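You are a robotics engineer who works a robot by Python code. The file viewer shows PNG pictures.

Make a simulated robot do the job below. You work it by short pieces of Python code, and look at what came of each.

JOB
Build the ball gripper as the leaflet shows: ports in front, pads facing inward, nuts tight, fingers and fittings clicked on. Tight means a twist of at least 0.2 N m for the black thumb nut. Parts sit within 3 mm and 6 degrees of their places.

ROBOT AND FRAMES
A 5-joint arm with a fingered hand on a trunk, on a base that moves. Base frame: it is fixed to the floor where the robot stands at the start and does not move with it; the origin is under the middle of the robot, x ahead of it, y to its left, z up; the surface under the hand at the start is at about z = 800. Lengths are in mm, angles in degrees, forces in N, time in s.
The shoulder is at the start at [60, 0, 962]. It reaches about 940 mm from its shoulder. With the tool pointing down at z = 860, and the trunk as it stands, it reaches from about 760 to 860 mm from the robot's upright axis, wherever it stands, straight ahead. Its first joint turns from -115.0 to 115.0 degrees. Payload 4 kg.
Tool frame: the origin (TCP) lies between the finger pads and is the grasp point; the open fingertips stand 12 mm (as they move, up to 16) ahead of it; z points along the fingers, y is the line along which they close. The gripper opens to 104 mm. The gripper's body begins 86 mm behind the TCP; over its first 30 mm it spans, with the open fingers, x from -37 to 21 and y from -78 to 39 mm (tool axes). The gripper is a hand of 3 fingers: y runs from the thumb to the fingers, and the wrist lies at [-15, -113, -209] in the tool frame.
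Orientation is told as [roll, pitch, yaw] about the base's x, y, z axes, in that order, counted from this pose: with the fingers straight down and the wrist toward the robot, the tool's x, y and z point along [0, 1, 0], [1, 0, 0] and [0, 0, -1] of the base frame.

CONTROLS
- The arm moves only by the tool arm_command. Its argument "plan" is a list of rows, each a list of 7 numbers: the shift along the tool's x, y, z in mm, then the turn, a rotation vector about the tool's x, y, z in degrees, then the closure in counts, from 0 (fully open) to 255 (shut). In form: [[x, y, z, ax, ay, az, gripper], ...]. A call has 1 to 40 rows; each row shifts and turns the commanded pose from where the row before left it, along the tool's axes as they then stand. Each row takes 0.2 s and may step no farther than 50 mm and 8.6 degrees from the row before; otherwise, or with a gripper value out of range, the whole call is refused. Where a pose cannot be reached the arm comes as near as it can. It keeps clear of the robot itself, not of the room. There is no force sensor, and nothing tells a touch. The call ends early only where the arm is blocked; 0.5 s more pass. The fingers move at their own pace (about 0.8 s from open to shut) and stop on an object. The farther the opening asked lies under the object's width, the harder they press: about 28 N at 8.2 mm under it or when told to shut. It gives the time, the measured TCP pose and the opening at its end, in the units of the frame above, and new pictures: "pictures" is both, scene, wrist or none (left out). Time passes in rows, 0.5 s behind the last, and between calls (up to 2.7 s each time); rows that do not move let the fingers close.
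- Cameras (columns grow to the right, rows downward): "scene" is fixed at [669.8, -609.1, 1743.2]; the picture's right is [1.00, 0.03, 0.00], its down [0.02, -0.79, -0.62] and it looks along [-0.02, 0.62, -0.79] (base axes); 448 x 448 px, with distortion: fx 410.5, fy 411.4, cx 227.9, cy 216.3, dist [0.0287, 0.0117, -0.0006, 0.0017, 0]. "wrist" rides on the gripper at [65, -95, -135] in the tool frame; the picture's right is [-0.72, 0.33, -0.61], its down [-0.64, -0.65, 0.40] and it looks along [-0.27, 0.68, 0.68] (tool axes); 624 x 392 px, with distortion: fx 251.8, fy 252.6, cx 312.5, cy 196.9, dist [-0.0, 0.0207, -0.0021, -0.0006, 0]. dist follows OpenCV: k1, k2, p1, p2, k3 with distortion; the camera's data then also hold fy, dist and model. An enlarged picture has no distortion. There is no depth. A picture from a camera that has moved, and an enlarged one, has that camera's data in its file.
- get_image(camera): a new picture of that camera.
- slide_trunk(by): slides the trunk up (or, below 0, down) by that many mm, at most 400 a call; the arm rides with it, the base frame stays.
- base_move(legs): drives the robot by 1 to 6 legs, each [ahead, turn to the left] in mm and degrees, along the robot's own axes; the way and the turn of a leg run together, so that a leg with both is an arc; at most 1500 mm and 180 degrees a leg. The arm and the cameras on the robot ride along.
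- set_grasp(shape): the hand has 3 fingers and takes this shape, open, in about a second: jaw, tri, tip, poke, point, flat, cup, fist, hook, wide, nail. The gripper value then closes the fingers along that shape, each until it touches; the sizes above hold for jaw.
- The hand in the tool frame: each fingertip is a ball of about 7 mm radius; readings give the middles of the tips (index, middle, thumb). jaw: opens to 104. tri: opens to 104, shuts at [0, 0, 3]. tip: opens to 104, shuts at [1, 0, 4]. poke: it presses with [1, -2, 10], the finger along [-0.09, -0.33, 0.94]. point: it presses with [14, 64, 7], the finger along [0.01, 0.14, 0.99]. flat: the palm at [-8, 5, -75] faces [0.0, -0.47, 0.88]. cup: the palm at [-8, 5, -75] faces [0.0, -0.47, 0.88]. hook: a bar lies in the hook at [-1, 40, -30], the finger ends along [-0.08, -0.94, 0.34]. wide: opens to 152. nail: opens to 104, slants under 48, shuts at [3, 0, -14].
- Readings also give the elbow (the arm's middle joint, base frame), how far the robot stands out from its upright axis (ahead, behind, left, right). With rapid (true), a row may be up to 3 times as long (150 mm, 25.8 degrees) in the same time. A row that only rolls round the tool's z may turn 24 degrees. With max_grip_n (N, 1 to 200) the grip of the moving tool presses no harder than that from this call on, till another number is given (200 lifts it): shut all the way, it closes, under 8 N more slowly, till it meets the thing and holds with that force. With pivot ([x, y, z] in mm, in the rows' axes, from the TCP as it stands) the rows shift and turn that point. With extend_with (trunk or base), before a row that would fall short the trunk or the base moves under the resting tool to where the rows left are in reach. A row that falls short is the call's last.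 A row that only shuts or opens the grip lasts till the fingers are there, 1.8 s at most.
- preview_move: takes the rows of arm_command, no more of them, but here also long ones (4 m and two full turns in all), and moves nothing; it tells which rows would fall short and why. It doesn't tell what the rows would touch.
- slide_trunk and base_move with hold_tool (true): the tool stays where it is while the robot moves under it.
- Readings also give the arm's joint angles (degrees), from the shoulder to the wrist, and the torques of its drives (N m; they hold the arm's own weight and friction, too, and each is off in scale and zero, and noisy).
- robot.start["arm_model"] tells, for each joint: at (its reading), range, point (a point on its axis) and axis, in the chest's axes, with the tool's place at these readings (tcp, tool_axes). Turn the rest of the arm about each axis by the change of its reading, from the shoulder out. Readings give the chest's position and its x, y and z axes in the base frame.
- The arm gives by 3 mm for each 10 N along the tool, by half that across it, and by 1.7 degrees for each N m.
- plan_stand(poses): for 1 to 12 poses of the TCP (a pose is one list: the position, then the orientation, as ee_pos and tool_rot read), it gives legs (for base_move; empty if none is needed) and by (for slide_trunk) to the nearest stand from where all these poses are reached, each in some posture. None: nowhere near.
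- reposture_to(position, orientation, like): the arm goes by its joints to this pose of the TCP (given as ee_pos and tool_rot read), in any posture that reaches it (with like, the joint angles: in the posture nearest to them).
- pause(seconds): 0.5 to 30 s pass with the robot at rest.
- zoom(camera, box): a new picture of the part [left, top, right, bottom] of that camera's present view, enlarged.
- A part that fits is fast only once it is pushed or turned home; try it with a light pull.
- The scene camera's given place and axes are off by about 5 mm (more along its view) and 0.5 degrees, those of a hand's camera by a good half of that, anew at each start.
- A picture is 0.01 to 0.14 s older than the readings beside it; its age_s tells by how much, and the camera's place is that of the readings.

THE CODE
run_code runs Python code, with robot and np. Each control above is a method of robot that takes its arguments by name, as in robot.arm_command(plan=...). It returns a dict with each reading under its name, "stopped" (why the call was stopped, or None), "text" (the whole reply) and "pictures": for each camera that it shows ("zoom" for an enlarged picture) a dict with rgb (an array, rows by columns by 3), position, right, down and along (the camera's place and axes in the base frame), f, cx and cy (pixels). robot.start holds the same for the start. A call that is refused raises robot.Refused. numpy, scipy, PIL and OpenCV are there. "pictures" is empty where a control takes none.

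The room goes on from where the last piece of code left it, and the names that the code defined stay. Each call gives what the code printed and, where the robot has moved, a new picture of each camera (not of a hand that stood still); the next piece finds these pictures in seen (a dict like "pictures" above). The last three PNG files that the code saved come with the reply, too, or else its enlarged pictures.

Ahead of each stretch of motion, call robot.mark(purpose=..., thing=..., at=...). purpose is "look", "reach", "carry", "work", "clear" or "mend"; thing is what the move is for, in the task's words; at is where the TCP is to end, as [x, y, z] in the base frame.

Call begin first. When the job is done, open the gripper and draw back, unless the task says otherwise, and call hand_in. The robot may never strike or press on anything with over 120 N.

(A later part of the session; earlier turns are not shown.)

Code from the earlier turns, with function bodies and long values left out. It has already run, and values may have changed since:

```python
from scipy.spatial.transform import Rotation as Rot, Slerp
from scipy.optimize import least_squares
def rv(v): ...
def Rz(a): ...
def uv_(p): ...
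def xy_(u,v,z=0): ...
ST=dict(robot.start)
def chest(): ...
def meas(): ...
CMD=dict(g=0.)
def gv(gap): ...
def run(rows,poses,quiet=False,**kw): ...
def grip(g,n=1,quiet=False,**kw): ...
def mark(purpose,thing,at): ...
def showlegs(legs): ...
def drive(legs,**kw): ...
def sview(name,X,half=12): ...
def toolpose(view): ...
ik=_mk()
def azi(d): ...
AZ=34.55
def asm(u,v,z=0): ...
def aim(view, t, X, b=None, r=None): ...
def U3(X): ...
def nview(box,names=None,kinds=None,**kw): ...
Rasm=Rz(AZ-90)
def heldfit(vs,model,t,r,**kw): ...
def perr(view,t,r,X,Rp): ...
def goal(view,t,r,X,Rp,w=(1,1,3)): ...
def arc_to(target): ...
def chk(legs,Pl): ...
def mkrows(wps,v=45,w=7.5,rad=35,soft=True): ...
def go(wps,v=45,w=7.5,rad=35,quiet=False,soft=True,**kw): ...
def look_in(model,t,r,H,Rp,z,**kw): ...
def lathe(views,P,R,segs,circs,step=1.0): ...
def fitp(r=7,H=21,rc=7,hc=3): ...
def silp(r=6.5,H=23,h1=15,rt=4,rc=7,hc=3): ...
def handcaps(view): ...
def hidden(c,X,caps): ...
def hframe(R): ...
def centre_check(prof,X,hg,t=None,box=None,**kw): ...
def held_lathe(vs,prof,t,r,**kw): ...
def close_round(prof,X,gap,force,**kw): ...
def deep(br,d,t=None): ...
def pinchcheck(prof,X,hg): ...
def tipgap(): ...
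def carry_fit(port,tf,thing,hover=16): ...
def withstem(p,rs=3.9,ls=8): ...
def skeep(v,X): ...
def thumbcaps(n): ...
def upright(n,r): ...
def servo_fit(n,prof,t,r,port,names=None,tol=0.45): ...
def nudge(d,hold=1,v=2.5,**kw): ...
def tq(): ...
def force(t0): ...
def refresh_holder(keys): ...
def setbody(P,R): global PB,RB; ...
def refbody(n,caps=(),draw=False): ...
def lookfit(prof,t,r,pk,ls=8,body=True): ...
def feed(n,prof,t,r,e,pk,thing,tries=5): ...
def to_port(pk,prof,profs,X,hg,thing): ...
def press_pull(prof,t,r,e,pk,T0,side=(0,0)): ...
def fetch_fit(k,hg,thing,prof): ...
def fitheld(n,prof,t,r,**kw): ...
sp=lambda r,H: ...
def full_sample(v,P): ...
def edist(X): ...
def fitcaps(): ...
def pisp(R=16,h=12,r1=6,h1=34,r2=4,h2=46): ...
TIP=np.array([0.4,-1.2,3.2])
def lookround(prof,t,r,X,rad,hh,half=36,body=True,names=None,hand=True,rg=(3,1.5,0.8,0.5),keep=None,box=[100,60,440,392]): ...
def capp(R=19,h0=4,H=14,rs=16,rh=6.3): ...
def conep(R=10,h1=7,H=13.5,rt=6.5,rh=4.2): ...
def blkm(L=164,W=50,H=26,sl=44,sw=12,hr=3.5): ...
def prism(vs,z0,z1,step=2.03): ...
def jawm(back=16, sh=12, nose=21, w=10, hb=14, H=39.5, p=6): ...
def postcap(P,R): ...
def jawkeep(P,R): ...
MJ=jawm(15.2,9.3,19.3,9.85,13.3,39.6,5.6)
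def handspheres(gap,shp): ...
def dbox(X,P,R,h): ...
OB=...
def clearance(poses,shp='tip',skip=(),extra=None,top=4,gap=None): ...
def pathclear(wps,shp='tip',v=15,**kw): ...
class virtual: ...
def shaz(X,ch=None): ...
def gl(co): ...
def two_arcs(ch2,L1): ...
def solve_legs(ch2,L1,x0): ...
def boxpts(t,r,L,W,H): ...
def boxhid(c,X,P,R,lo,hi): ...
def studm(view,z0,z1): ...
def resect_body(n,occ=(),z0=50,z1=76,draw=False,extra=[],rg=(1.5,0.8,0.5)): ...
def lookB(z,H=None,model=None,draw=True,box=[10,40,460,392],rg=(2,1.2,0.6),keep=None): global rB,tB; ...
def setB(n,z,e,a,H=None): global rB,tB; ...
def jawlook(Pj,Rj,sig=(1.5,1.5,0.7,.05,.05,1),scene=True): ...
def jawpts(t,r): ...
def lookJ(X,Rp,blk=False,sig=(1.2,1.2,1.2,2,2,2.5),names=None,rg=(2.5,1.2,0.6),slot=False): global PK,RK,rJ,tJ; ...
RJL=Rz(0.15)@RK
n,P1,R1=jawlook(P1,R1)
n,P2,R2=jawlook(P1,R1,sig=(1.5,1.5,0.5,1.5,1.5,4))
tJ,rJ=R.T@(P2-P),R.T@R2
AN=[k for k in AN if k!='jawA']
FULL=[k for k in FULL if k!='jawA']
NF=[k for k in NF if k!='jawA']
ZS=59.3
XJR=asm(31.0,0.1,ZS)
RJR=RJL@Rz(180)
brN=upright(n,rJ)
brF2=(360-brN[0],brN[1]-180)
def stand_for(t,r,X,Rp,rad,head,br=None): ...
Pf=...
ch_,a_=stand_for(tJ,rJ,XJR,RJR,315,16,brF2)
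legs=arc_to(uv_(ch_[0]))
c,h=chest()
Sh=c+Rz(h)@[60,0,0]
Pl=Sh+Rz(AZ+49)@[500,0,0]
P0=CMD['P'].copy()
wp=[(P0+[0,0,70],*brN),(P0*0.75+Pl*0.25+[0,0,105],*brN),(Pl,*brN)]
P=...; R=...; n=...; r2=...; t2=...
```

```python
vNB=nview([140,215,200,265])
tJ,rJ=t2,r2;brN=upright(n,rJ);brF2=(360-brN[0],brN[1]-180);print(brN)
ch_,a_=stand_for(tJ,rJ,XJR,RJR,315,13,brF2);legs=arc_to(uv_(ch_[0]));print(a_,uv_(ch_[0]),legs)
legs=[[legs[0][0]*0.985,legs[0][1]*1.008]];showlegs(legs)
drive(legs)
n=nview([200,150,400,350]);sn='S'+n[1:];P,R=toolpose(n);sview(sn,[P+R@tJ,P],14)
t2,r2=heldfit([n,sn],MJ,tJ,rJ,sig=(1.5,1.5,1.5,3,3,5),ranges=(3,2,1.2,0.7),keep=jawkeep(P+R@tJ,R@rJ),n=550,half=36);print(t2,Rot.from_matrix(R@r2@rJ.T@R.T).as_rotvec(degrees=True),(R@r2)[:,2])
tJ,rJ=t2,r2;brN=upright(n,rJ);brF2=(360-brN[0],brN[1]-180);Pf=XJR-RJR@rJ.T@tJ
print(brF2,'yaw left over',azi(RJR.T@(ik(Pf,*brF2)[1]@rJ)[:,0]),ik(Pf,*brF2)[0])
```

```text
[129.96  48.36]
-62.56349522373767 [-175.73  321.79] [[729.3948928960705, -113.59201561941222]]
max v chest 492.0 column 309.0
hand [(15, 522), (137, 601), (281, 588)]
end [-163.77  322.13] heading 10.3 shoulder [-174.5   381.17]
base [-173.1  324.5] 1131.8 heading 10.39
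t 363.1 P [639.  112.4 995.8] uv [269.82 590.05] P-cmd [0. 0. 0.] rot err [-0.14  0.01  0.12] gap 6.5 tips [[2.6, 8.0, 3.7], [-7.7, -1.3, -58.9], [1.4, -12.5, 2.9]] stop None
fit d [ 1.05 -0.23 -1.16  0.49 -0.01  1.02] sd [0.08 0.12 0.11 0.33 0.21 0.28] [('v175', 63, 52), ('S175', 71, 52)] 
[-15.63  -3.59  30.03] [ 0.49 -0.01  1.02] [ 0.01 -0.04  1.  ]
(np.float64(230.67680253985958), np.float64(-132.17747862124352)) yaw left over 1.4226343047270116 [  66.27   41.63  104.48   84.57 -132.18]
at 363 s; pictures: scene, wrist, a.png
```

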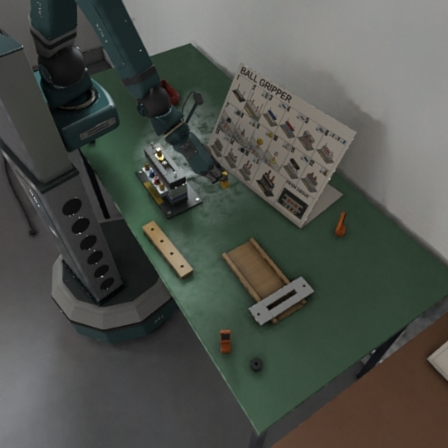

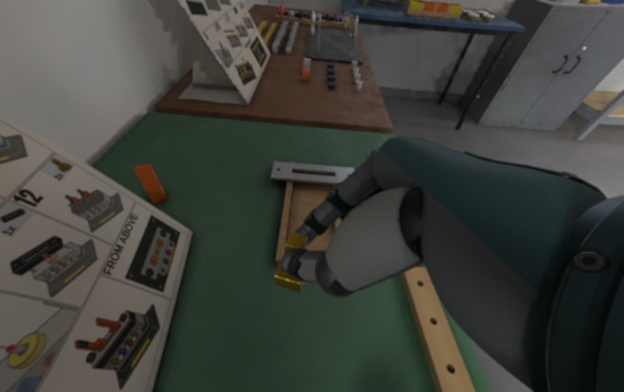

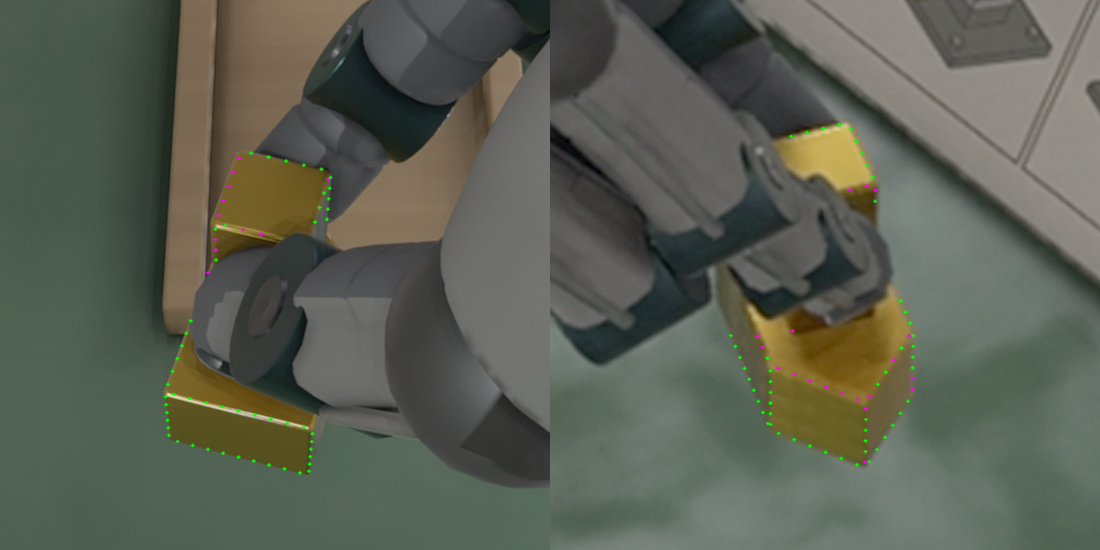

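```python
Qh=Pf+[0,0,50]
wp=[((CMD['P']+Qh)/2+[0,0,8],180,(CMD['r']+brF2[1])/2),(Qh,*brF2)]
rows,poses=mkrows(wp,v=40,w=7.2,rad=60);print(len(rows))
for o,R in poses[::3]:print(U3(o[:3]).round(),ik(o[:3],o[3],o[4])[0].round(),'tilt',np.degrees(np.arccos((R@rJ)[2,2])).round())
pathclear(wp,'tip',extra=jawpts(tJ,rJ),gap=10,rad=60)
print(robot.preview_move(plan=rows)['text'])
```

```text
34
[267. 589. 996.] [ 80.  14. 136. -17.  47.] tilt 3.0
[249. 583. 996.] [ 79.  12. 131.  -0.  29.] tilt 19.0
[231. 576. 995.] [ 78.  12. 125.  15.  11.] tilt 32.0
[214. 570. 995.] [ 77.  14. 120.  27.  -7.] tilt 42.0
[197. 564. 994.] [ 75.  17. 115.  39. -24.] tilt 49.0
[180. 558. 993.] [ 73.  20. 112.  49. -41.] tilt 51.0
[163. 552. 991.] [ 71.  23. 109.  58. -59.] tilt 49.0
[146. 546. 988.] [ 69.  26. 107.  66. -76.] tilt 42.0
[129. 540. 985.] [ 68.  29. 106.  74. -94.] tilt 32.0
[112. 534. 982.] [  67.   32.  105.   82. -111.] tilt 19.0
[ 95. 528. 979.] [  66.   35.  105.   89. -128.] tilt 4.0
[ 91. 526. 978.] [  66.   35.  105.   90. -132.] tilt 0.0
clearance [('studR', (20.2, 'part')), ('stack', (35.8, 'part')), ('postL', (39.4, 'part')), ('ports', (62.1, 'part'))]
every row is in reach
fingertips at the last pose, as now bent (base frame): [[478.0, 228.0, 975.0], [521.0, 242.0, 1021.0], [490.0, 211.0, 975.0]]
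at 363 s; pictures: scene, wrist
```

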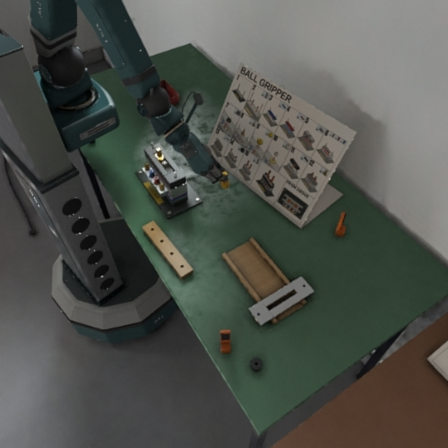

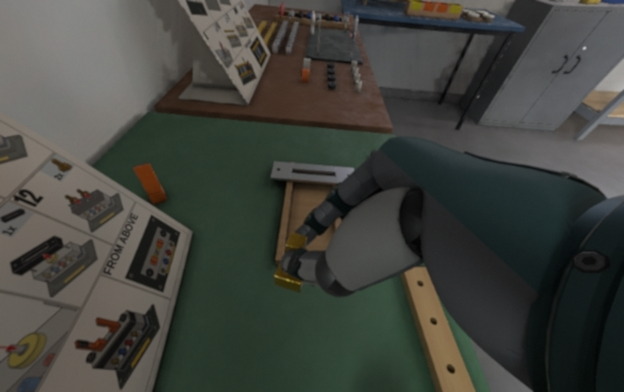

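```python
run(rows,poses);print(tipgap(),ST['joint angles'])
n=nview([200,150,400,350]);sn='S'+n[1:];P,R=toolpose(n);sview(sn,[P+R@tJ,P],14)
t2,r2=heldfit([n,sn],MJ,tJ,rJ,sig=(1.5,1.5,1.5,4,4,5),ranges=(3,2,1.2,0.7),keep=jawkeep(P+R@tJ,R@rJ),n=550,half=36);print(t2,Rot.from_matrix(R@r2@rJ.T@R.T).as_rotvec(degrees=True),(R@r2)[:,2])
perr(n,t2,r2,XJR,RJR)
```

```text
t 370.2 P [484.4 223.2 978.6] uv [ 90.88 525.55] P-cmd [-0.83 -0.05  0.37] rot err [-0.07  0.08 -0.16] gap 8.4 tips [[1.1, 8.4, 4.0], [-7.7, -1.3, -58.9], [1.4, -12.5, 2.9]] stop None
20.9 [66.2, 35.4, 0.0, 105.2, 0.0, 90.0, -132.0]
fit d [ 0.09 -0.03  0.07 -0.44 -0.56 -3.21] sd [0.1  0.15 0.16 0.33 0.27 0.34] [('v176', 70, 46), ('S176', 116, 82)] 
[-15.64  -3.66  29.94] [-0.44 -0.56 -3.21] [-0.01  0.01  1.  ]
v176 part error uvz [-1.42 -1.84 50.49] rot [ 0.08 -0.64 -1.94]
at 370 s; pictures: scene, wrist, a.png
```

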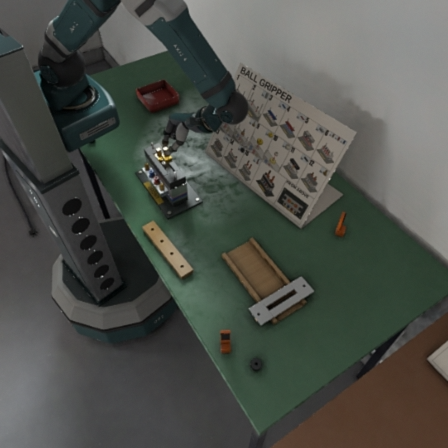

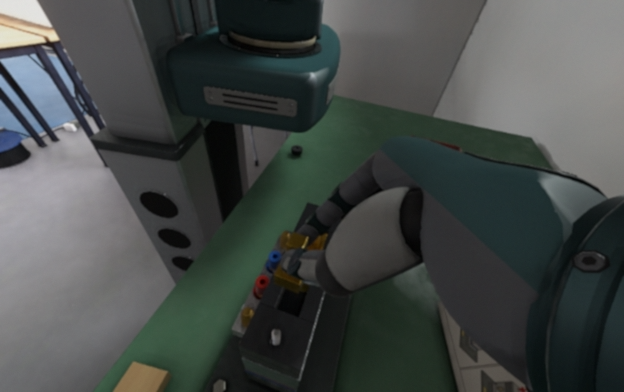

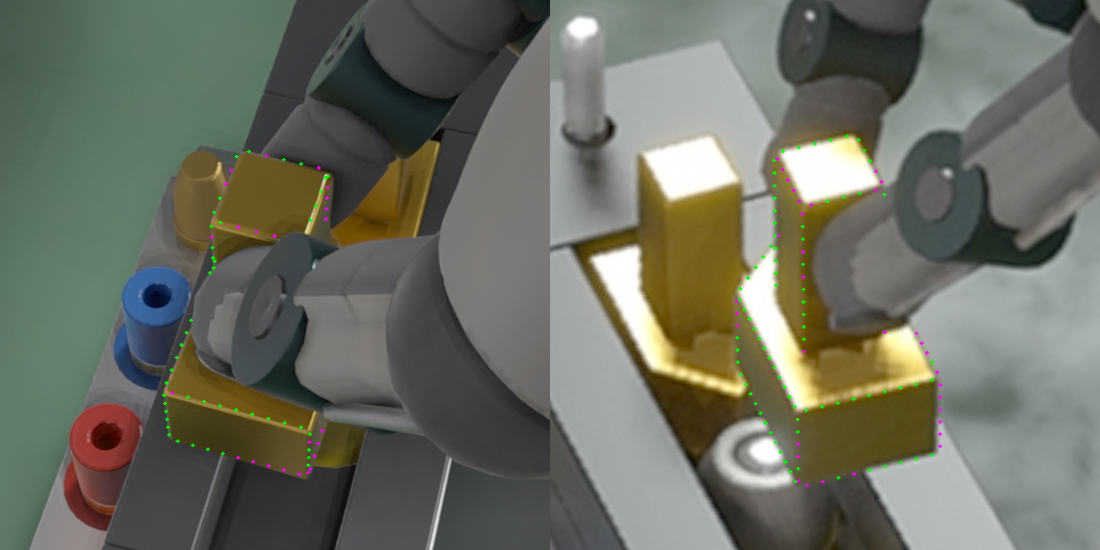

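```python
tJ,rJ=t2,r2
Q,x=goal(n,tJ,rJ,XJR+[0,0,18.3],RJR,(0.8,.8,1.3))
go([(Q+[0,0,14],*x),(Q,*x)],v=11,rad=5)
NR=['boltFR','boltBR','studR','pB','pR','labFR']
PK,RK=asm(-0.65,0.2,73.4),Rz(-0.42)@Rasm
n,e,a=lookJ(XJR,RJR,blk=True,names=NR,sig=(1.5,1.5,1.5,3,3,4),rg=(3,2,1.2,0.6));T0=tq()
```

```text
goal [ 231.2  -134.33] left over rot [ 1.15  0.76 -0.7 ]
t 371.4 P [486.6 222.2 945. ] uv [ 92.95 526.79] P-cmd [-0.79  0.06 -1.17] rot err [ 0.04  0.1  -0.13] gap 7.5 tips [[2.7, 8.8, 3.8], [-7.7, -1.3, -58.9], [1.0, -11.8, 1.7]] stop None
resect [-0.53 -0.27 -0.28 -0.04  0.07  0.05] {'boltFR': 0.04, 'studR': 0.17, 'pB': 0.17, 'pR': 0.07, 'labFR': 2.26}
fit d [ 0.14 -0.14  0.35 -0.14 -0.01 -0.03] sd [0.04 0.06 0.08 0.06 0.07 0.03] [('v177', 129, 102), ('S177', 256, 181)] 
block [-0.46  0.24 73.75] -0.4498926249838888
fit d [-0.26  0.11  1.4   1.11  0.83  5.1 ] sd [0.1  0.13 0.15 0.27 0.22 0.33] [('v177', 67, 49), ('S177', 108, 74)] 
v177 part error uvz [ 0.31 -0.76 18.44] rot [1.01 2.34 4.39]
at 371 s; pictures: scene, wrist, a.png
```

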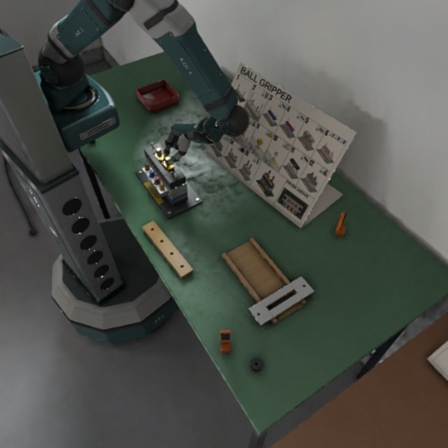

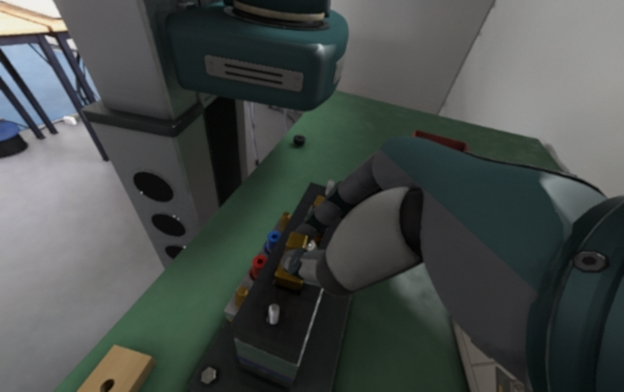

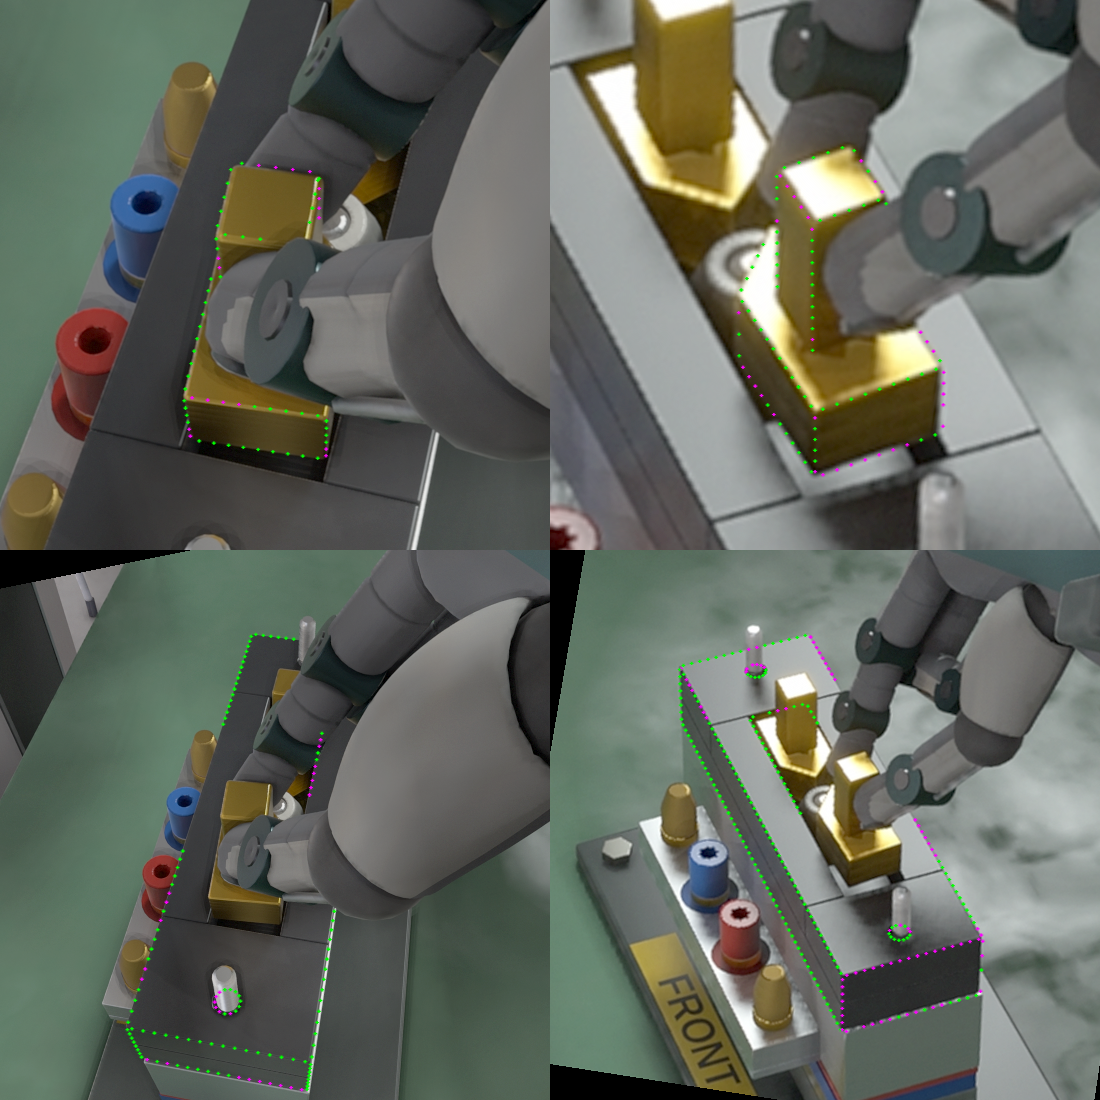

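```python
XJR=asm(31.0,0.0,ZS);RJR=RK@Rz(180)
def slotmargin(e,a):
    # free play across the slot for the jaw's bottom corners
    return 10.75-max(abs(e[1]+x*np.radians(a[2]))+9.85 for x in(15.2,-9.3))
Q,x=goal(n,tJ,rJ,XJR+[0,0,17.5],Rz(0.7)@RJR,(0.8,.8,1.3))
go([(Q,*x)],v=3,w=2.5);n,e,a=lookJ(XJR,RJR,names=NR,sig=(1.5,1.5,1.5,3,3,4),rg=(3,2,1.2,0.6));T0=tq();print('margin',slotmargin(e,a))
if slotmargin(e,a)>0.05 and abs(e[0])<1.1:
    go([(CMD['P']+[0,0,-7.5],)],v=3,quiet=True);F=force(T0);print('force',F)
    n,e,a=lookJ(XJR,RJR,names=NR,slot=True)
```

```text
goal [ 229.82 -129.35] left over rot [-1.38 -0.96  0.8 ]
t 372.5 P [488.8 224.2 944.2] uv [ 92.55 529.74] P-cmd [ 0.74 -0.74 -0.7 ] rot err [ 0.18 -0.14  0.09] gap 7.5 tips [[2.7, 8.8, 3.8], [-7.7, -1.3, -58.9], [-0.1, -12.2, 1.3]] stop None
resect [-1.28 -0.28 -0.75  0.01  0.02  0.  ] {'boltFR': 0.07, 'studR': 1.25, 'pB': 0.14, 'pR': 0.04, 'labFR': 2.86}
fit d [-0.01  0.53  0.28  1.56  0.82  1.88] sd [0.1  0.13 0.15 0.28 0.23 0.33] [('v178', 64, 51), ('S178', 117, 76)] 
v178 part error uvz [ 0.2   0.56 18.07] rot [-0.78  0.73  3.97]
margin -0.7107180228322161
at 372 s; pictures: scene, wrist, a.png
```

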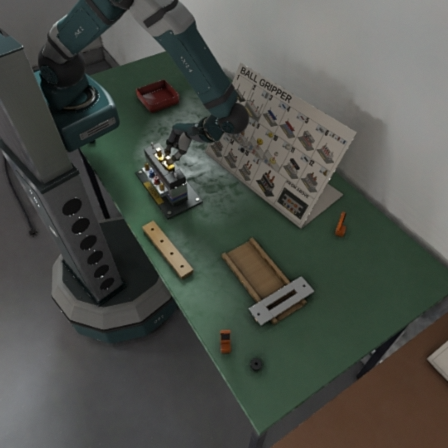

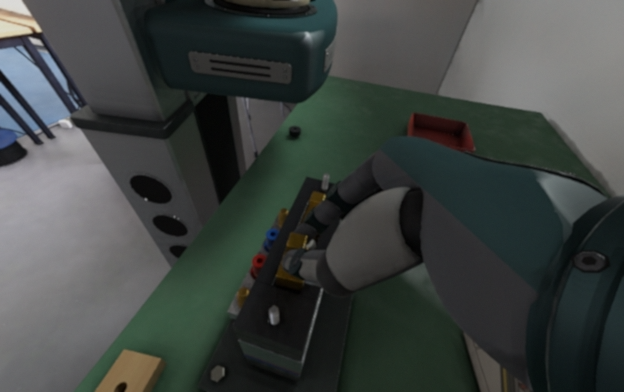

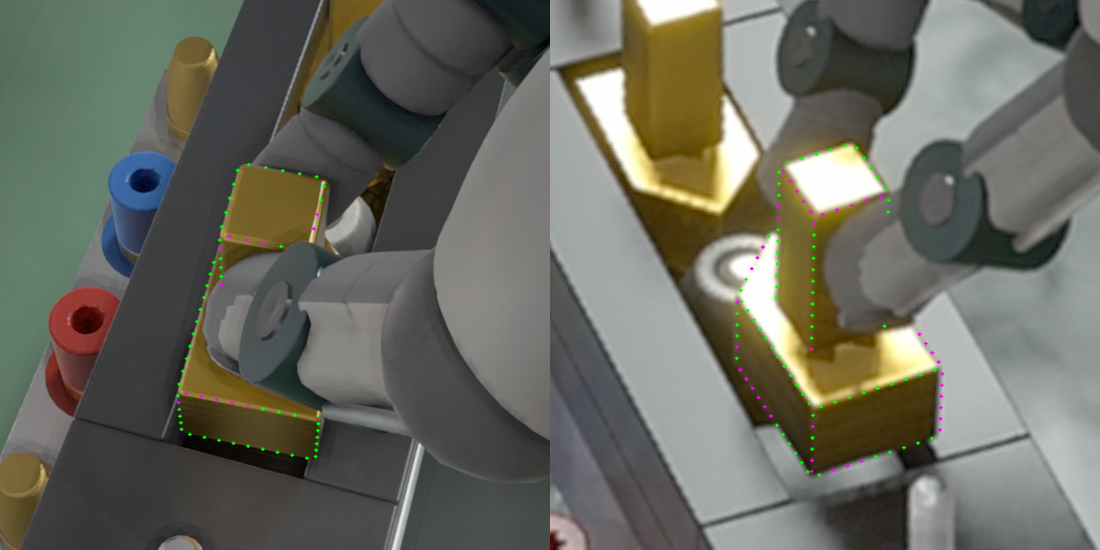

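```python
NR=['boltFR','boltBR','studR','studL','pB','pR']
Q,x=goal(n,tJ,rJ,XJR+xy_(0,0.1,17.5),Rz(0.5)@RJR,(0.8,.8,1.3))
go([(Q,*x)],v=3,w=2.5);n,e,a=lookJ(XJR,RJR,names=NR,sig=(1.5,1.5,1.5,3,3,4),rg=(3,2,1.2,0.6));T0=tq();print('margin',slotmargin(e,a))
if slotmargin(e,a)>0.0 and abs(e[0])<1.1:
    go([(CMD['P']+[0,0,-7.5],)],v=3,quiet=True);F=force(T0);print('force',F)
    n,e,a=lookJ(XJR,RJR,names=NR,slot=True)
```

```text
goal [ 228.65 -126.31] left over rot [-2.08 -1.47  1.14]
t 373.3 P [486.3 226.3 942.7] uv [ 89.41 528.87] P-cmd [-1.34  0.14 -1.4 ] rot err [0.15 0.02 0.17] gap 6.9 tips [[1.1, 8.8, 4.7], [-7.7, -1.3, -58.9], [1.0, -12.0, 1.7]] stop None
resect [-0.54 -0.46 -0.59 -0.01  0.01 -0.  ] {'boltFR': 0.03, 'studR': 1.04, 'studL': 1.1, 'pB': 0.14, 'pR': 0.05}
fit d [ 1.78 -1.51  0.57 -2.01 -2.17 -4.73] sd [0.09 0.15 0.14 0.3  0.24 0.31] [('v179', 74, 60), ('S179', 118, 81)] 
v179 part error uvz [ 1.17  0.33 17.38] rot [-1.7  -4.18 -2.43]
margin 0.17499361446437156
at 373 s; pictures: scene, wrist, a.png
```

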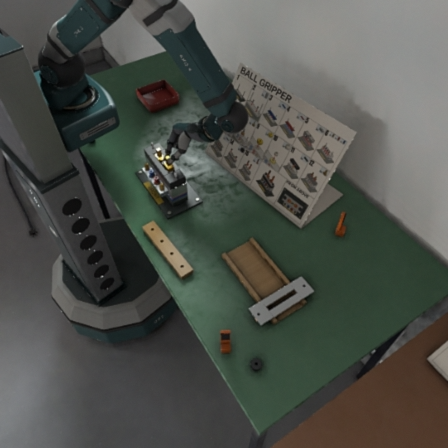

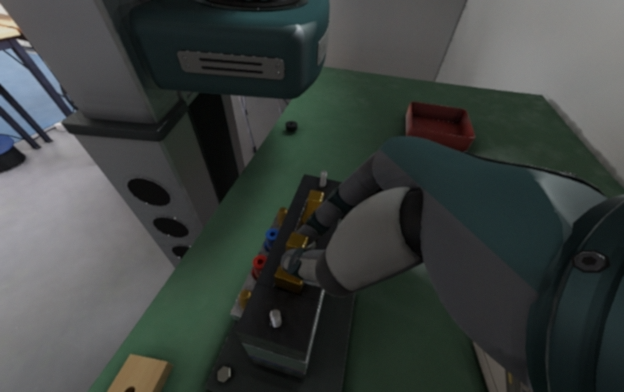

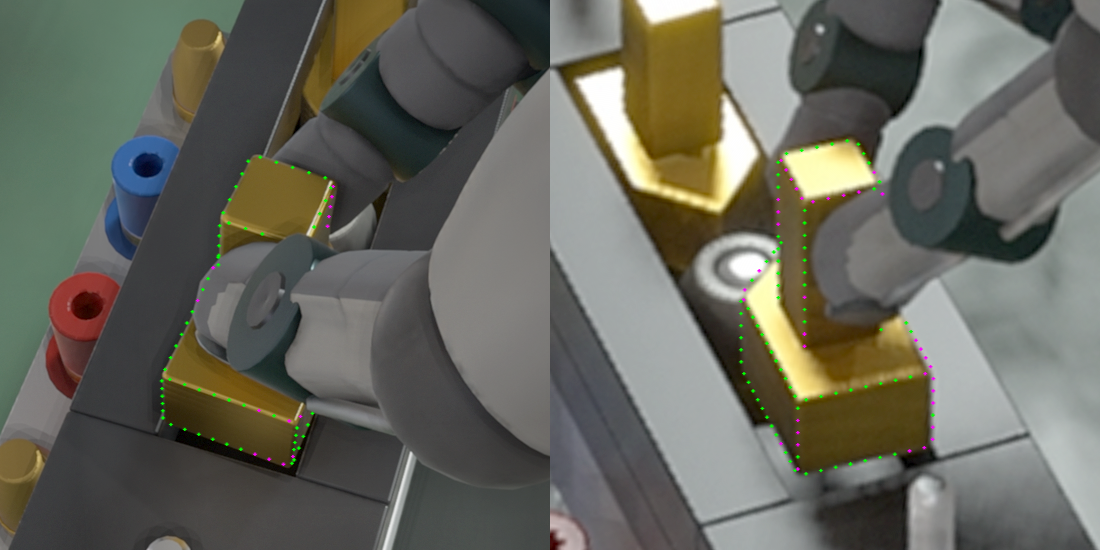

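```python
P,R=toolpose(n);zt=R[:,2]*np.sign(R[2,2]);Pp=P+R@TIP
Rm=rv(zt*2.6);tm=R.T@(Pp+Rm@(P+R@tJ-Pp)-P);rm=R.T@Rm@R@rJ
print(perr(n,tm,rm,XJR,RJR))
Q,x=goal(n,tm,rm,XJR+xy_(-0.3,0,16.2),RJR,(0.5,.5,1.3));Q=CMD['P']+(Q-CMD['P'])*[0.85,0.85,1]
go([(Q,*x),(Q+[0,0,-5.2],*x)],v=2,w=2.5,rad=0.5);F=force(T0);print('force',F)
tJ,rJ=tm,rm
n,e,a=lookJ(XJR,RJR,names=NR,slot=False,sig=(1.5,1.5,1.5,3,3,4),rg=(3,2,1.2,0.6))
```

```text
v179 part error uvz [ 0.47  0.52 17.25] rot [-1.6  -2.63 -0.34]
(array([ 0.47,  0.52, 17.25]), array([-1.6 , -2.63, -0.34]))
goal [ 229.9  -128.16] left over rot [-1.16 -0.81  0.26]
t 374.5 P [485.3 226.6 939.7] uv [ 88.59 528.22] P-cmd [-1.86  0.95  1.67] rot err [-0.26  0.23 -0.25] gap 6.9 tips [[1.2, 8.1, 4.0], [-7.7, -1.3, -58.9], [2.1, -13.0, 3.0]] stop None
force [ 1.53 -2.45  9.43]
resect [-0.27 -0.68 -0.42 -0.   -0.01  0.03] {'boltFR': 0.03, 'studR': 0.99, 'studL': 0.87, 'pB': 0.08, 'pR': 0.06}
fit d [ 0.12 -0.21  1.52  1.3  -3.   -7.26] sd [0.09 0.13 0.15 0.27 0.23 0.31] [('v180', 72, 58), ('S180', 114, 74)] 
v180 part error uvz [ 0.1   0.02 15.46] rot [ 1.52 -1.57 -6.96]
at 375 s; pictures: scene, wrist, a.png
```

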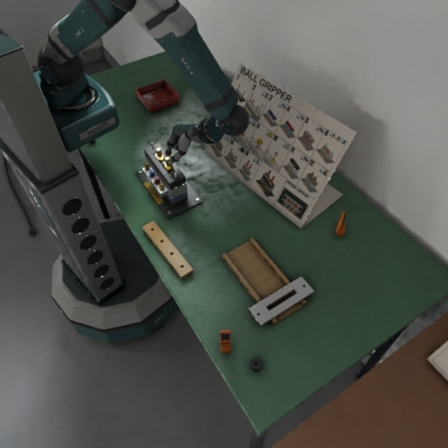

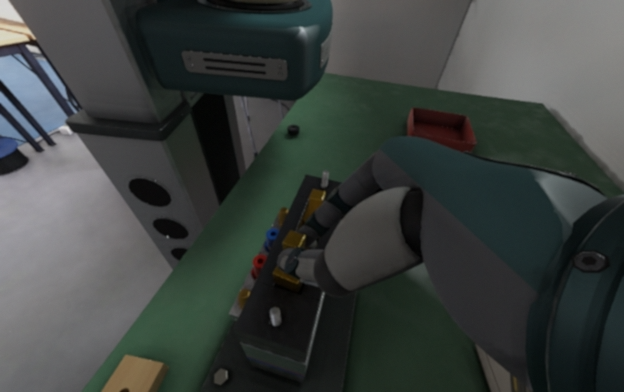

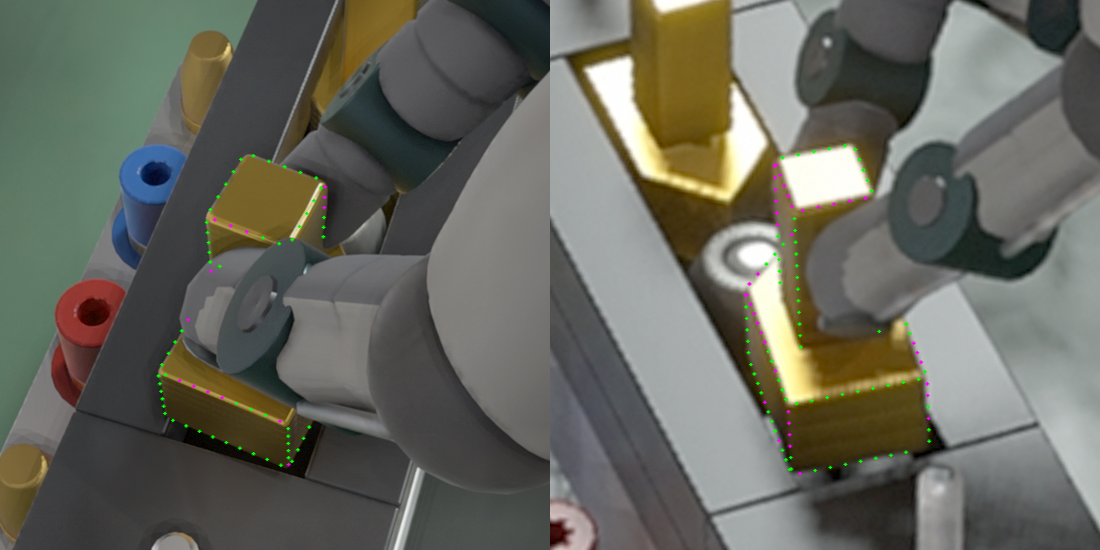

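```python
mark('mend','brass jaw',XJR+[0,0,34])
nudge([0,0,4.5],v=2.5);print(force(T0),ST['fingertips'])
n,e,a=lookJ(XJR,RJR,names=NR,slot=False,sig=(1.5,1.5,1.5,3,3,4),rg=(3,2,1.2,0.6))
P,R=toolpose(n);print('pinch in jaw frame',rJ.T@(TIP-tJ),'c',np.dot([0.58,0.26,-0.76],a))
```

```text
[-0.12  0.94  0.86] [[1.3, 8.1, 4.2], [-7.7, -1.3, -58.9], [-0.1, -12.4, 1.6]]
resect [-1.57 -0.49  0.12  0.02  0.02  0.05] {'boltFR': 0.08, 'studR': 1.13, 'studL': 0.92, 'pB': 0.08, 'pR': 0.13}
fit d [-0.46  1.64 -1.2   1.95  2.87 11.04] sd [0.11 0.13 0.15 0.27 0.27 0.36] [('v181', 69, 54), ('S181', 110, 71)] 
v181 part error uvz [-1.05  0.92 16.29] rot [0.39 1.72 4.02]
pinch in jaw frame [ 2.65 -2.31 28.51] c -2.3878524167223367
at 375 s; pictures: scene, wrist, a.png
```

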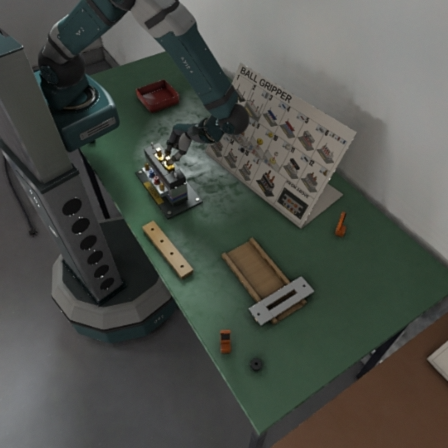

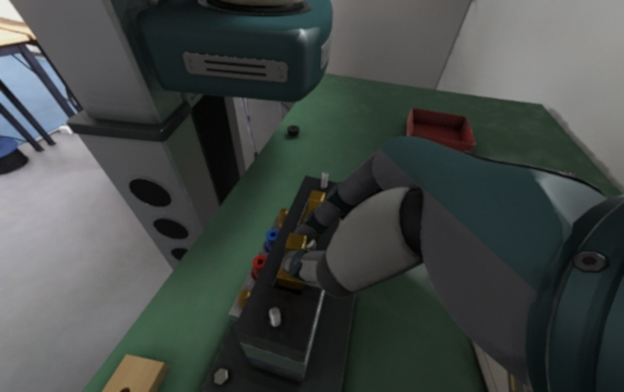

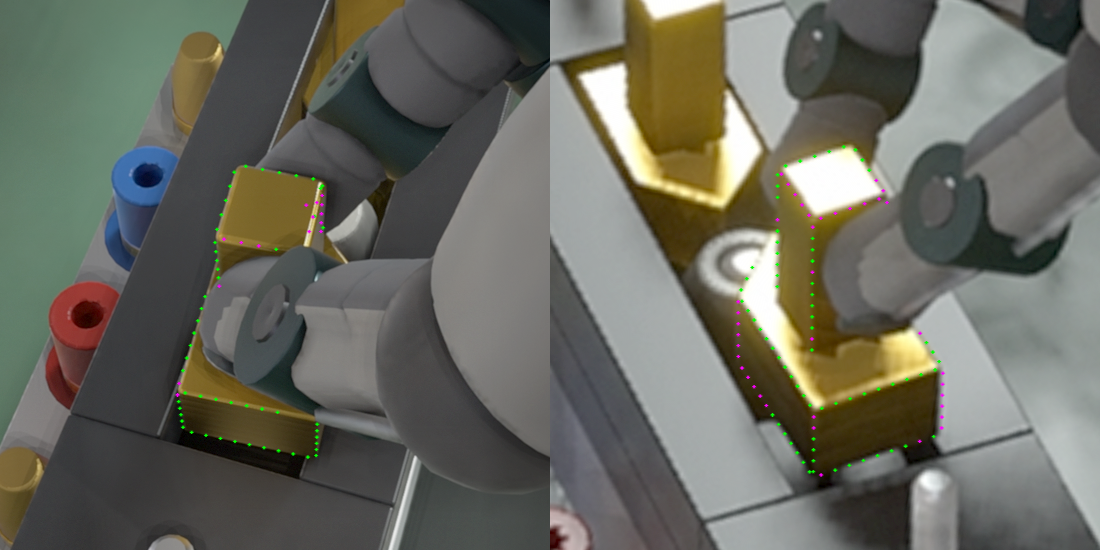

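```python
x=(CMD['b']-0.4,CMD['r']+1.3);T0=tq()
Q=aim(n,tJ,XJR+xy_(-0.2,-0.05,16.0),*x);Q=CMD['P']+(Q-CMD['P'])*[0.8,0.8,1]
go([(Q,*x),(Q+[0,0,-3.0],*x)],v=1.2,w=2.5,rad=0.4);F=force(T0);print('force',F)
n,e,a=lookJ(XJR,RJR,names=NR,slot=False,sig=(1.5,1.5,1.5,3,3,4),rg=(3,2,1.2,0.6))
```

```text
t 376.5 P [486.6 225.  940. ] uv [ 90.65 528.38] P-cmd [-0.37 -0.09  0.86] rot err [ 0.05  0.16 -0.15] gap 7.3 tips [[2.3, 8.6, 3.9], [-7.7, -1.3, -58.9], [1.6, -11.7, 1.6]] stop None
force [-1.3  -1.45  3.16]
resect [-1.3  -0.28 -0.06  0.    0.02  0.  ] {'boltFR': 0.03, 'studR': 1.13, 'studL': 0.78, 'pB': 0.09, 'pR': 0.17}
fit d [ 0.65  1.55 -0.4   1.38 -3.09  1.95] sd [0.11 0.15 0.16 0.31 0.25 0.37] [('v182', 62, 49), ('S182', 115, 71)] 
v182 part error uvz [-1.28  0.92 14.6 ] rot [3.17 0.37 5.16]
at 377 s; pictures: scene, wrist, a.png
```

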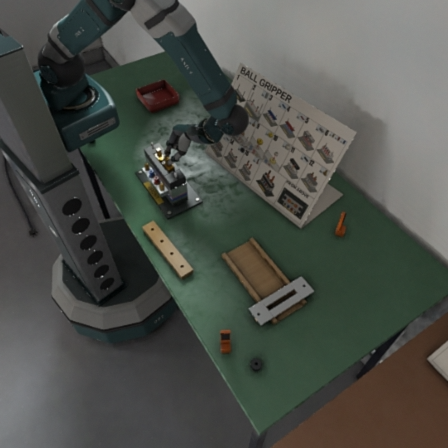

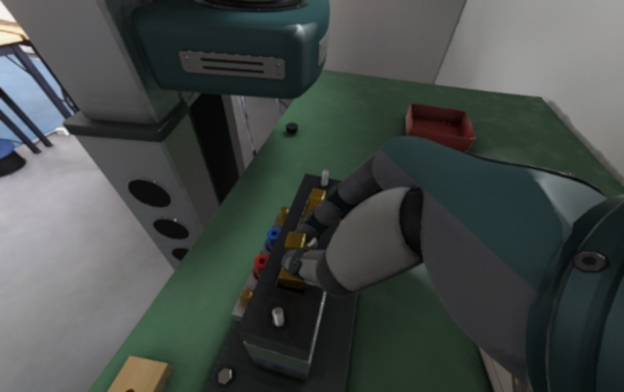

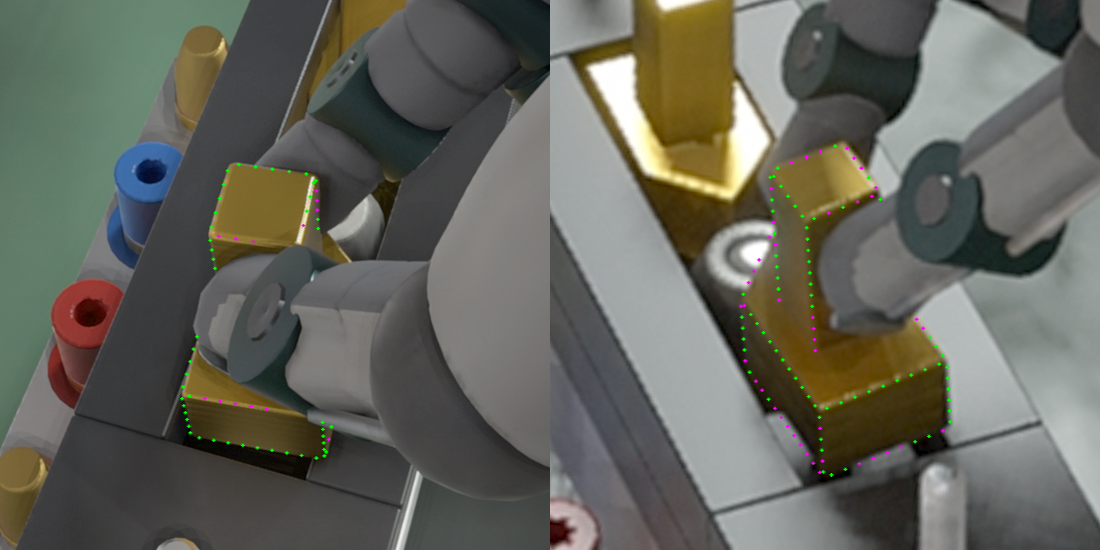

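```python
nudge(xy_(0.8,-2.6,0.0),v=0.8);F=force(T0);print('force',F,ST['fingertips'])
n,e,a=lookJ(XJR,RJR,names=NR,slot=False,sig=(1.5,1.5,1.5,3,3,4),rg=(3,2,1.2,0.6))
```

```text
force [ 0.79 -1.13  3.05] [[2.6, 8.7, 3.5], [-7.7, -1.3, -58.9], [1.6, -11.7, 1.6]]
resect [-1.38  0.17 -0.33 -0.11  0.09 -0.04] {'boltFR': 0.11, 'studR': 0.42, 'studL': 0.16, 'pB': 0.36, 'pR': 0.48}
fit d [ 1.26  1.17 -1.41  2.12 -4.12 -1.  ] sd [0.1  0.13 0.16 0.29 0.26 0.34] [('v183', 65, 49), ('S183', 114, 72)] 
v183 part error uvz [-2.53  1.31 12.54] rot [ 7.74 -0.63  4.06]
at 378 s; pictures: scene, wrist, a.png
```

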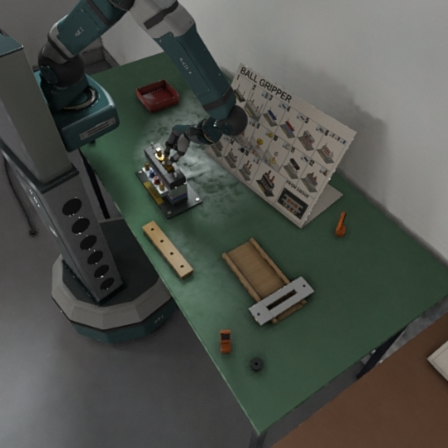

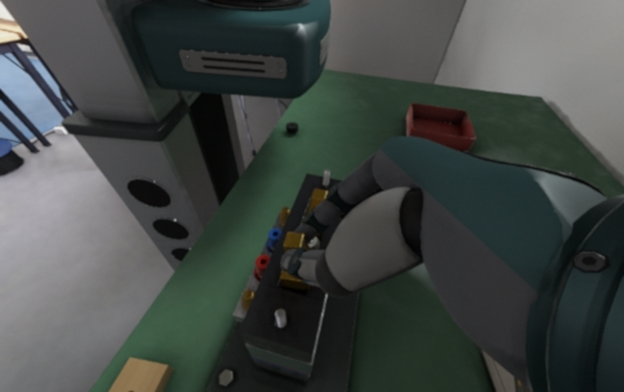

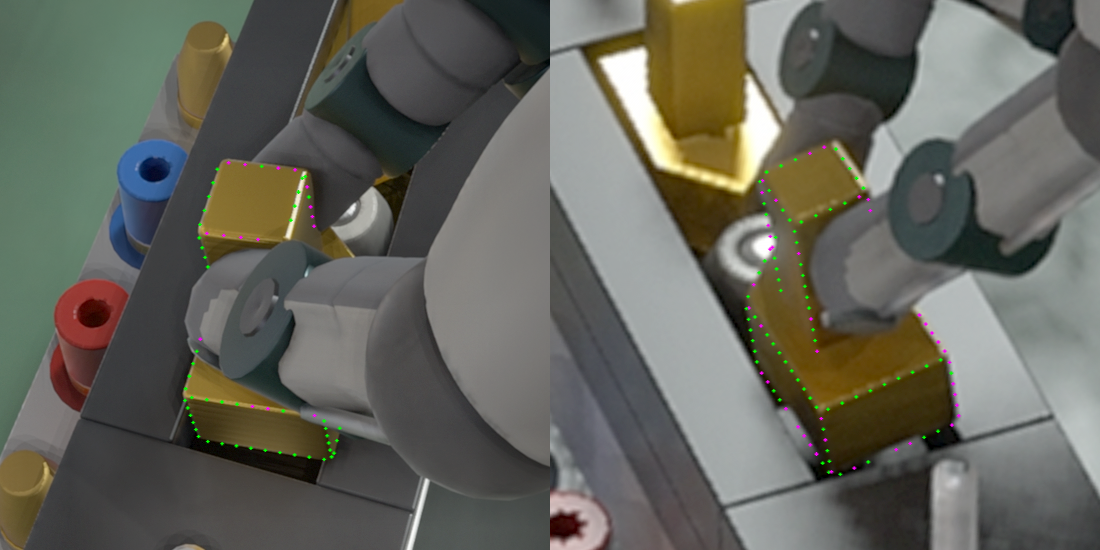

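```python
P0=CMD['P'].copy()
go([(P0+xy_(0.2,0,1.9),),(P0+xy_(1.4,-2.0,1.9),)],v=0.9,rad=0.3,quiet=True);F=force(T0);print('force',F,ST['fingertips'])
NR=['boltFR','pB','pR']
n,e,a=lookJ(XJR,RJR,names=NR,slot=False,sig=(1.5,1.5,1.5,3,3,4),rg=(3,2,1.2,0.6))
```

```text
force [-0.83  1.35 -0.31] [[1.7, 9.3, 4.3], [-7.7, -1.3, -58.9], [1.6, -11.7, 1.6]]
resect [-1.01 -0.21 -0.54  0.02  0.02  0.01] {'boltFR': 0.06, 'pB': 0.07, 'pR': 0.08}
fit d [ 0.01 -0.02  0.77  0.15  1.86 -0.38] sd [0.1  0.14 0.17 0.3  0.27 0.34] [('v184', 64, 46), ('S184', 110, 66)] 
v184 part error uvz [ 0.81 -0.5  14.38] rot [6.44 0.74 3.11]
at 379 s; pictures: scene, wrist, a.png
```

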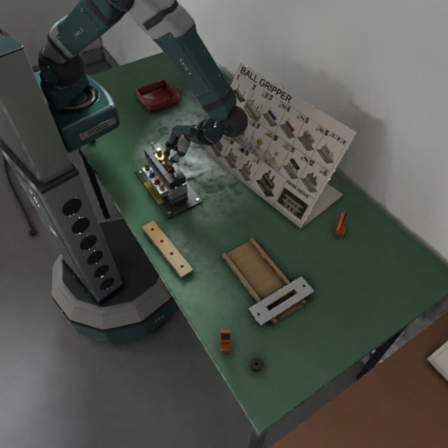

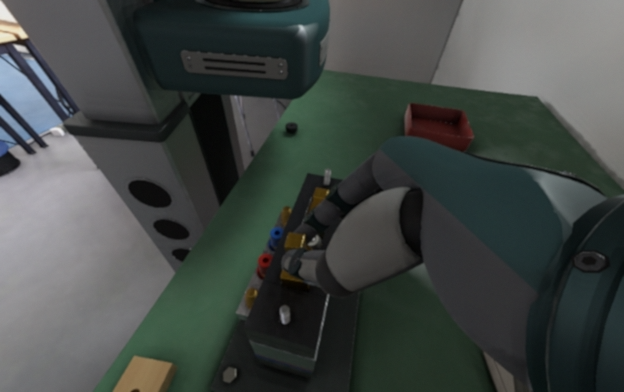

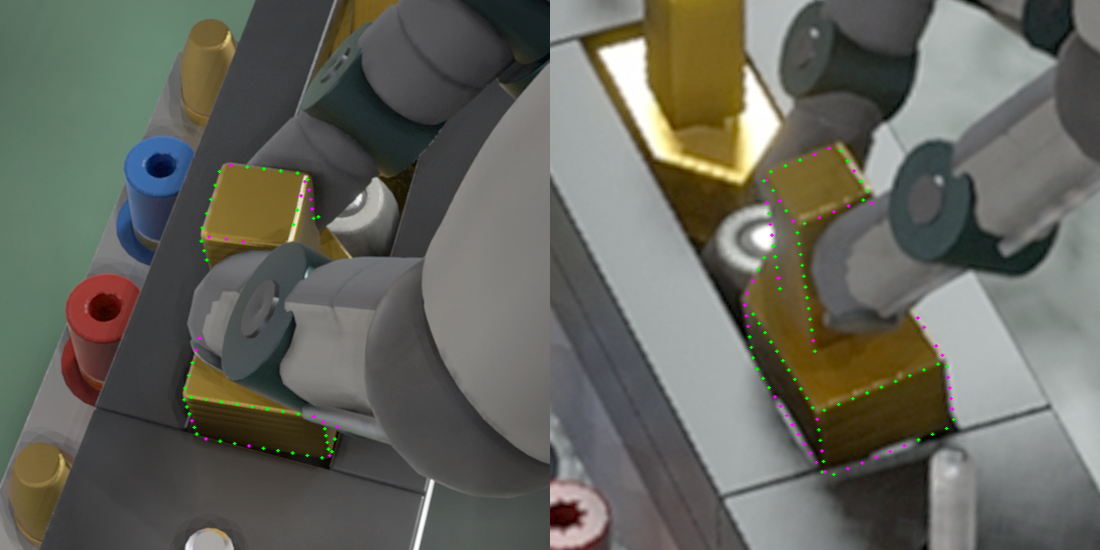

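```python
P0=CMD['P'].copy()
go([(P0+xy_(-0.8,-0.1,0),),(P0+xy_(-0.8,0.1,-3.6),)],v=1.0,rad=0.3,quiet=True);F=force(T0);print('force',F,ST['fingertips'])
n,e,a=lookJ(XJR,RJR,names=NR,slot=False,sig=(1.5,1.5,1.5,3,3,4),rg=(3,2,1.2,0.6))
```

```text
force [-1.11  1.82 -0.54] [[1.7, 9.3, 4.3], [-7.7, -1.3, -58.9], [1.3, -12.1, 2.4]]
resect [-1.15 -0.37 -0.16  0.01  0.02  0.02] {'boltFR': 0.04, 'pB': 0.04, 'pR': 0.08}
fit d [ 0.28  0.72  0.4   2.09 -0.44 -2.39] sd [0.12 0.13 0.17 0.28 0.26 0.35] [('v185', 63, 45), ('S185', 105, 70)] 
v185 part error uvz [ 0.53 -0.57 10.07] rot [8.15 2.02 0.62]
at 380 s; pictures: scene, wrist, a.png
```

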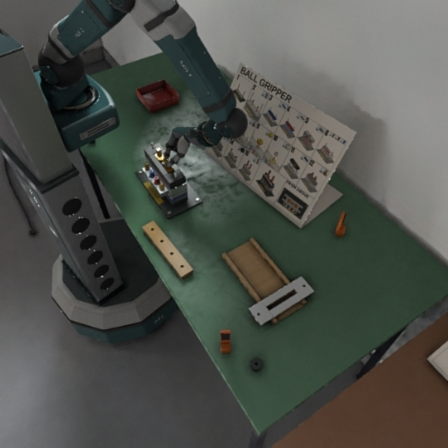

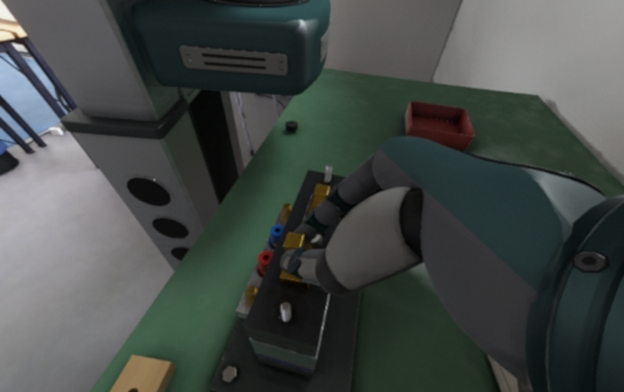

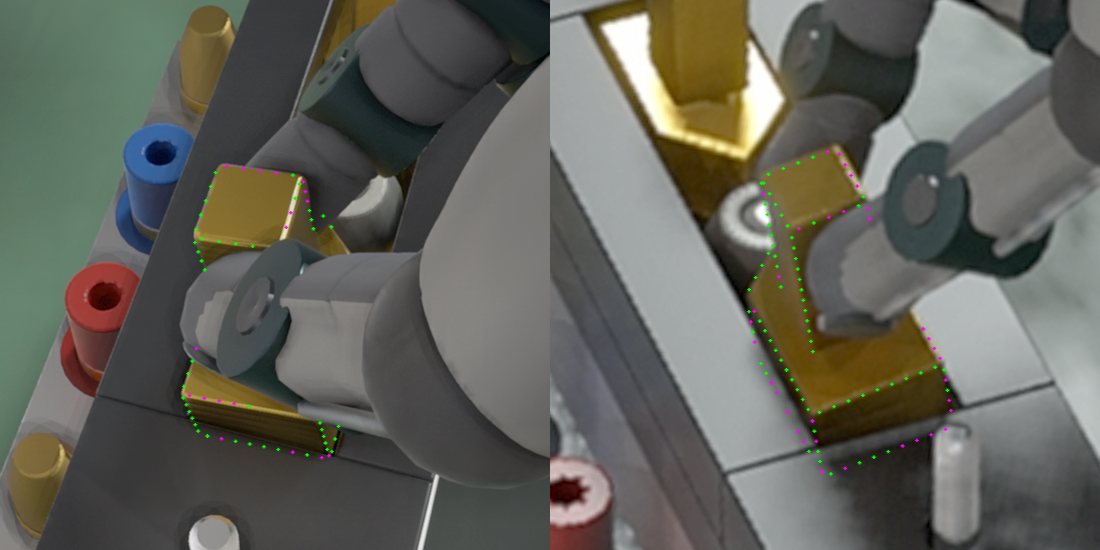

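```python
mark('carry','brass jaw',XJR+[0,0,31])
P0=CMD['P'].copy()
go([(P0+xy_(-0.3,3.2,-4),),(P0+xy_(-0.5,4.8,-9.3),)],v=2.0,rad=1,quiet=True);F=force(T0);print('force',F,ST['fingertips'])
P,R=meas();Rg2=RJR.copy();tJ,rJ=R.T@(XJR+[0,0,1]-P),R.T@rv(Rasm@[2,1,0])@RJR
n,e,a=lookJ(XJR,RJR,names=NR,slot=True,sig=(1.5,1.5,1.5,3,3,2),rg=(3,2,1.2,0.6))
```

```text
force [-0.35 -1.8   0.96] [[0.7, 9.4, 4.2], [-7.7, -1.3, -58.9], [1.5, -11.5, 1.8]]
resect [-0.11 -0.05 -0.86  0.   -0.01 -0.  ] {'boltFR': 0.03, 'pB': 0.18, 'pR': 0.05}
fit d [ 1.48 -1.18  1.21 -3.81  1.11 -2.19] sd [0.14 0.24 0.2  0.45 0.29 0.5 ] [('v186', 42, 31), ('S186', 61, 50)] 
v186 part error uvz [ 0.89 -0.7   2.09] rot [-0.99 -1.5  -2.16]
at 382 s; pictures: scene, wrist, a.png
```

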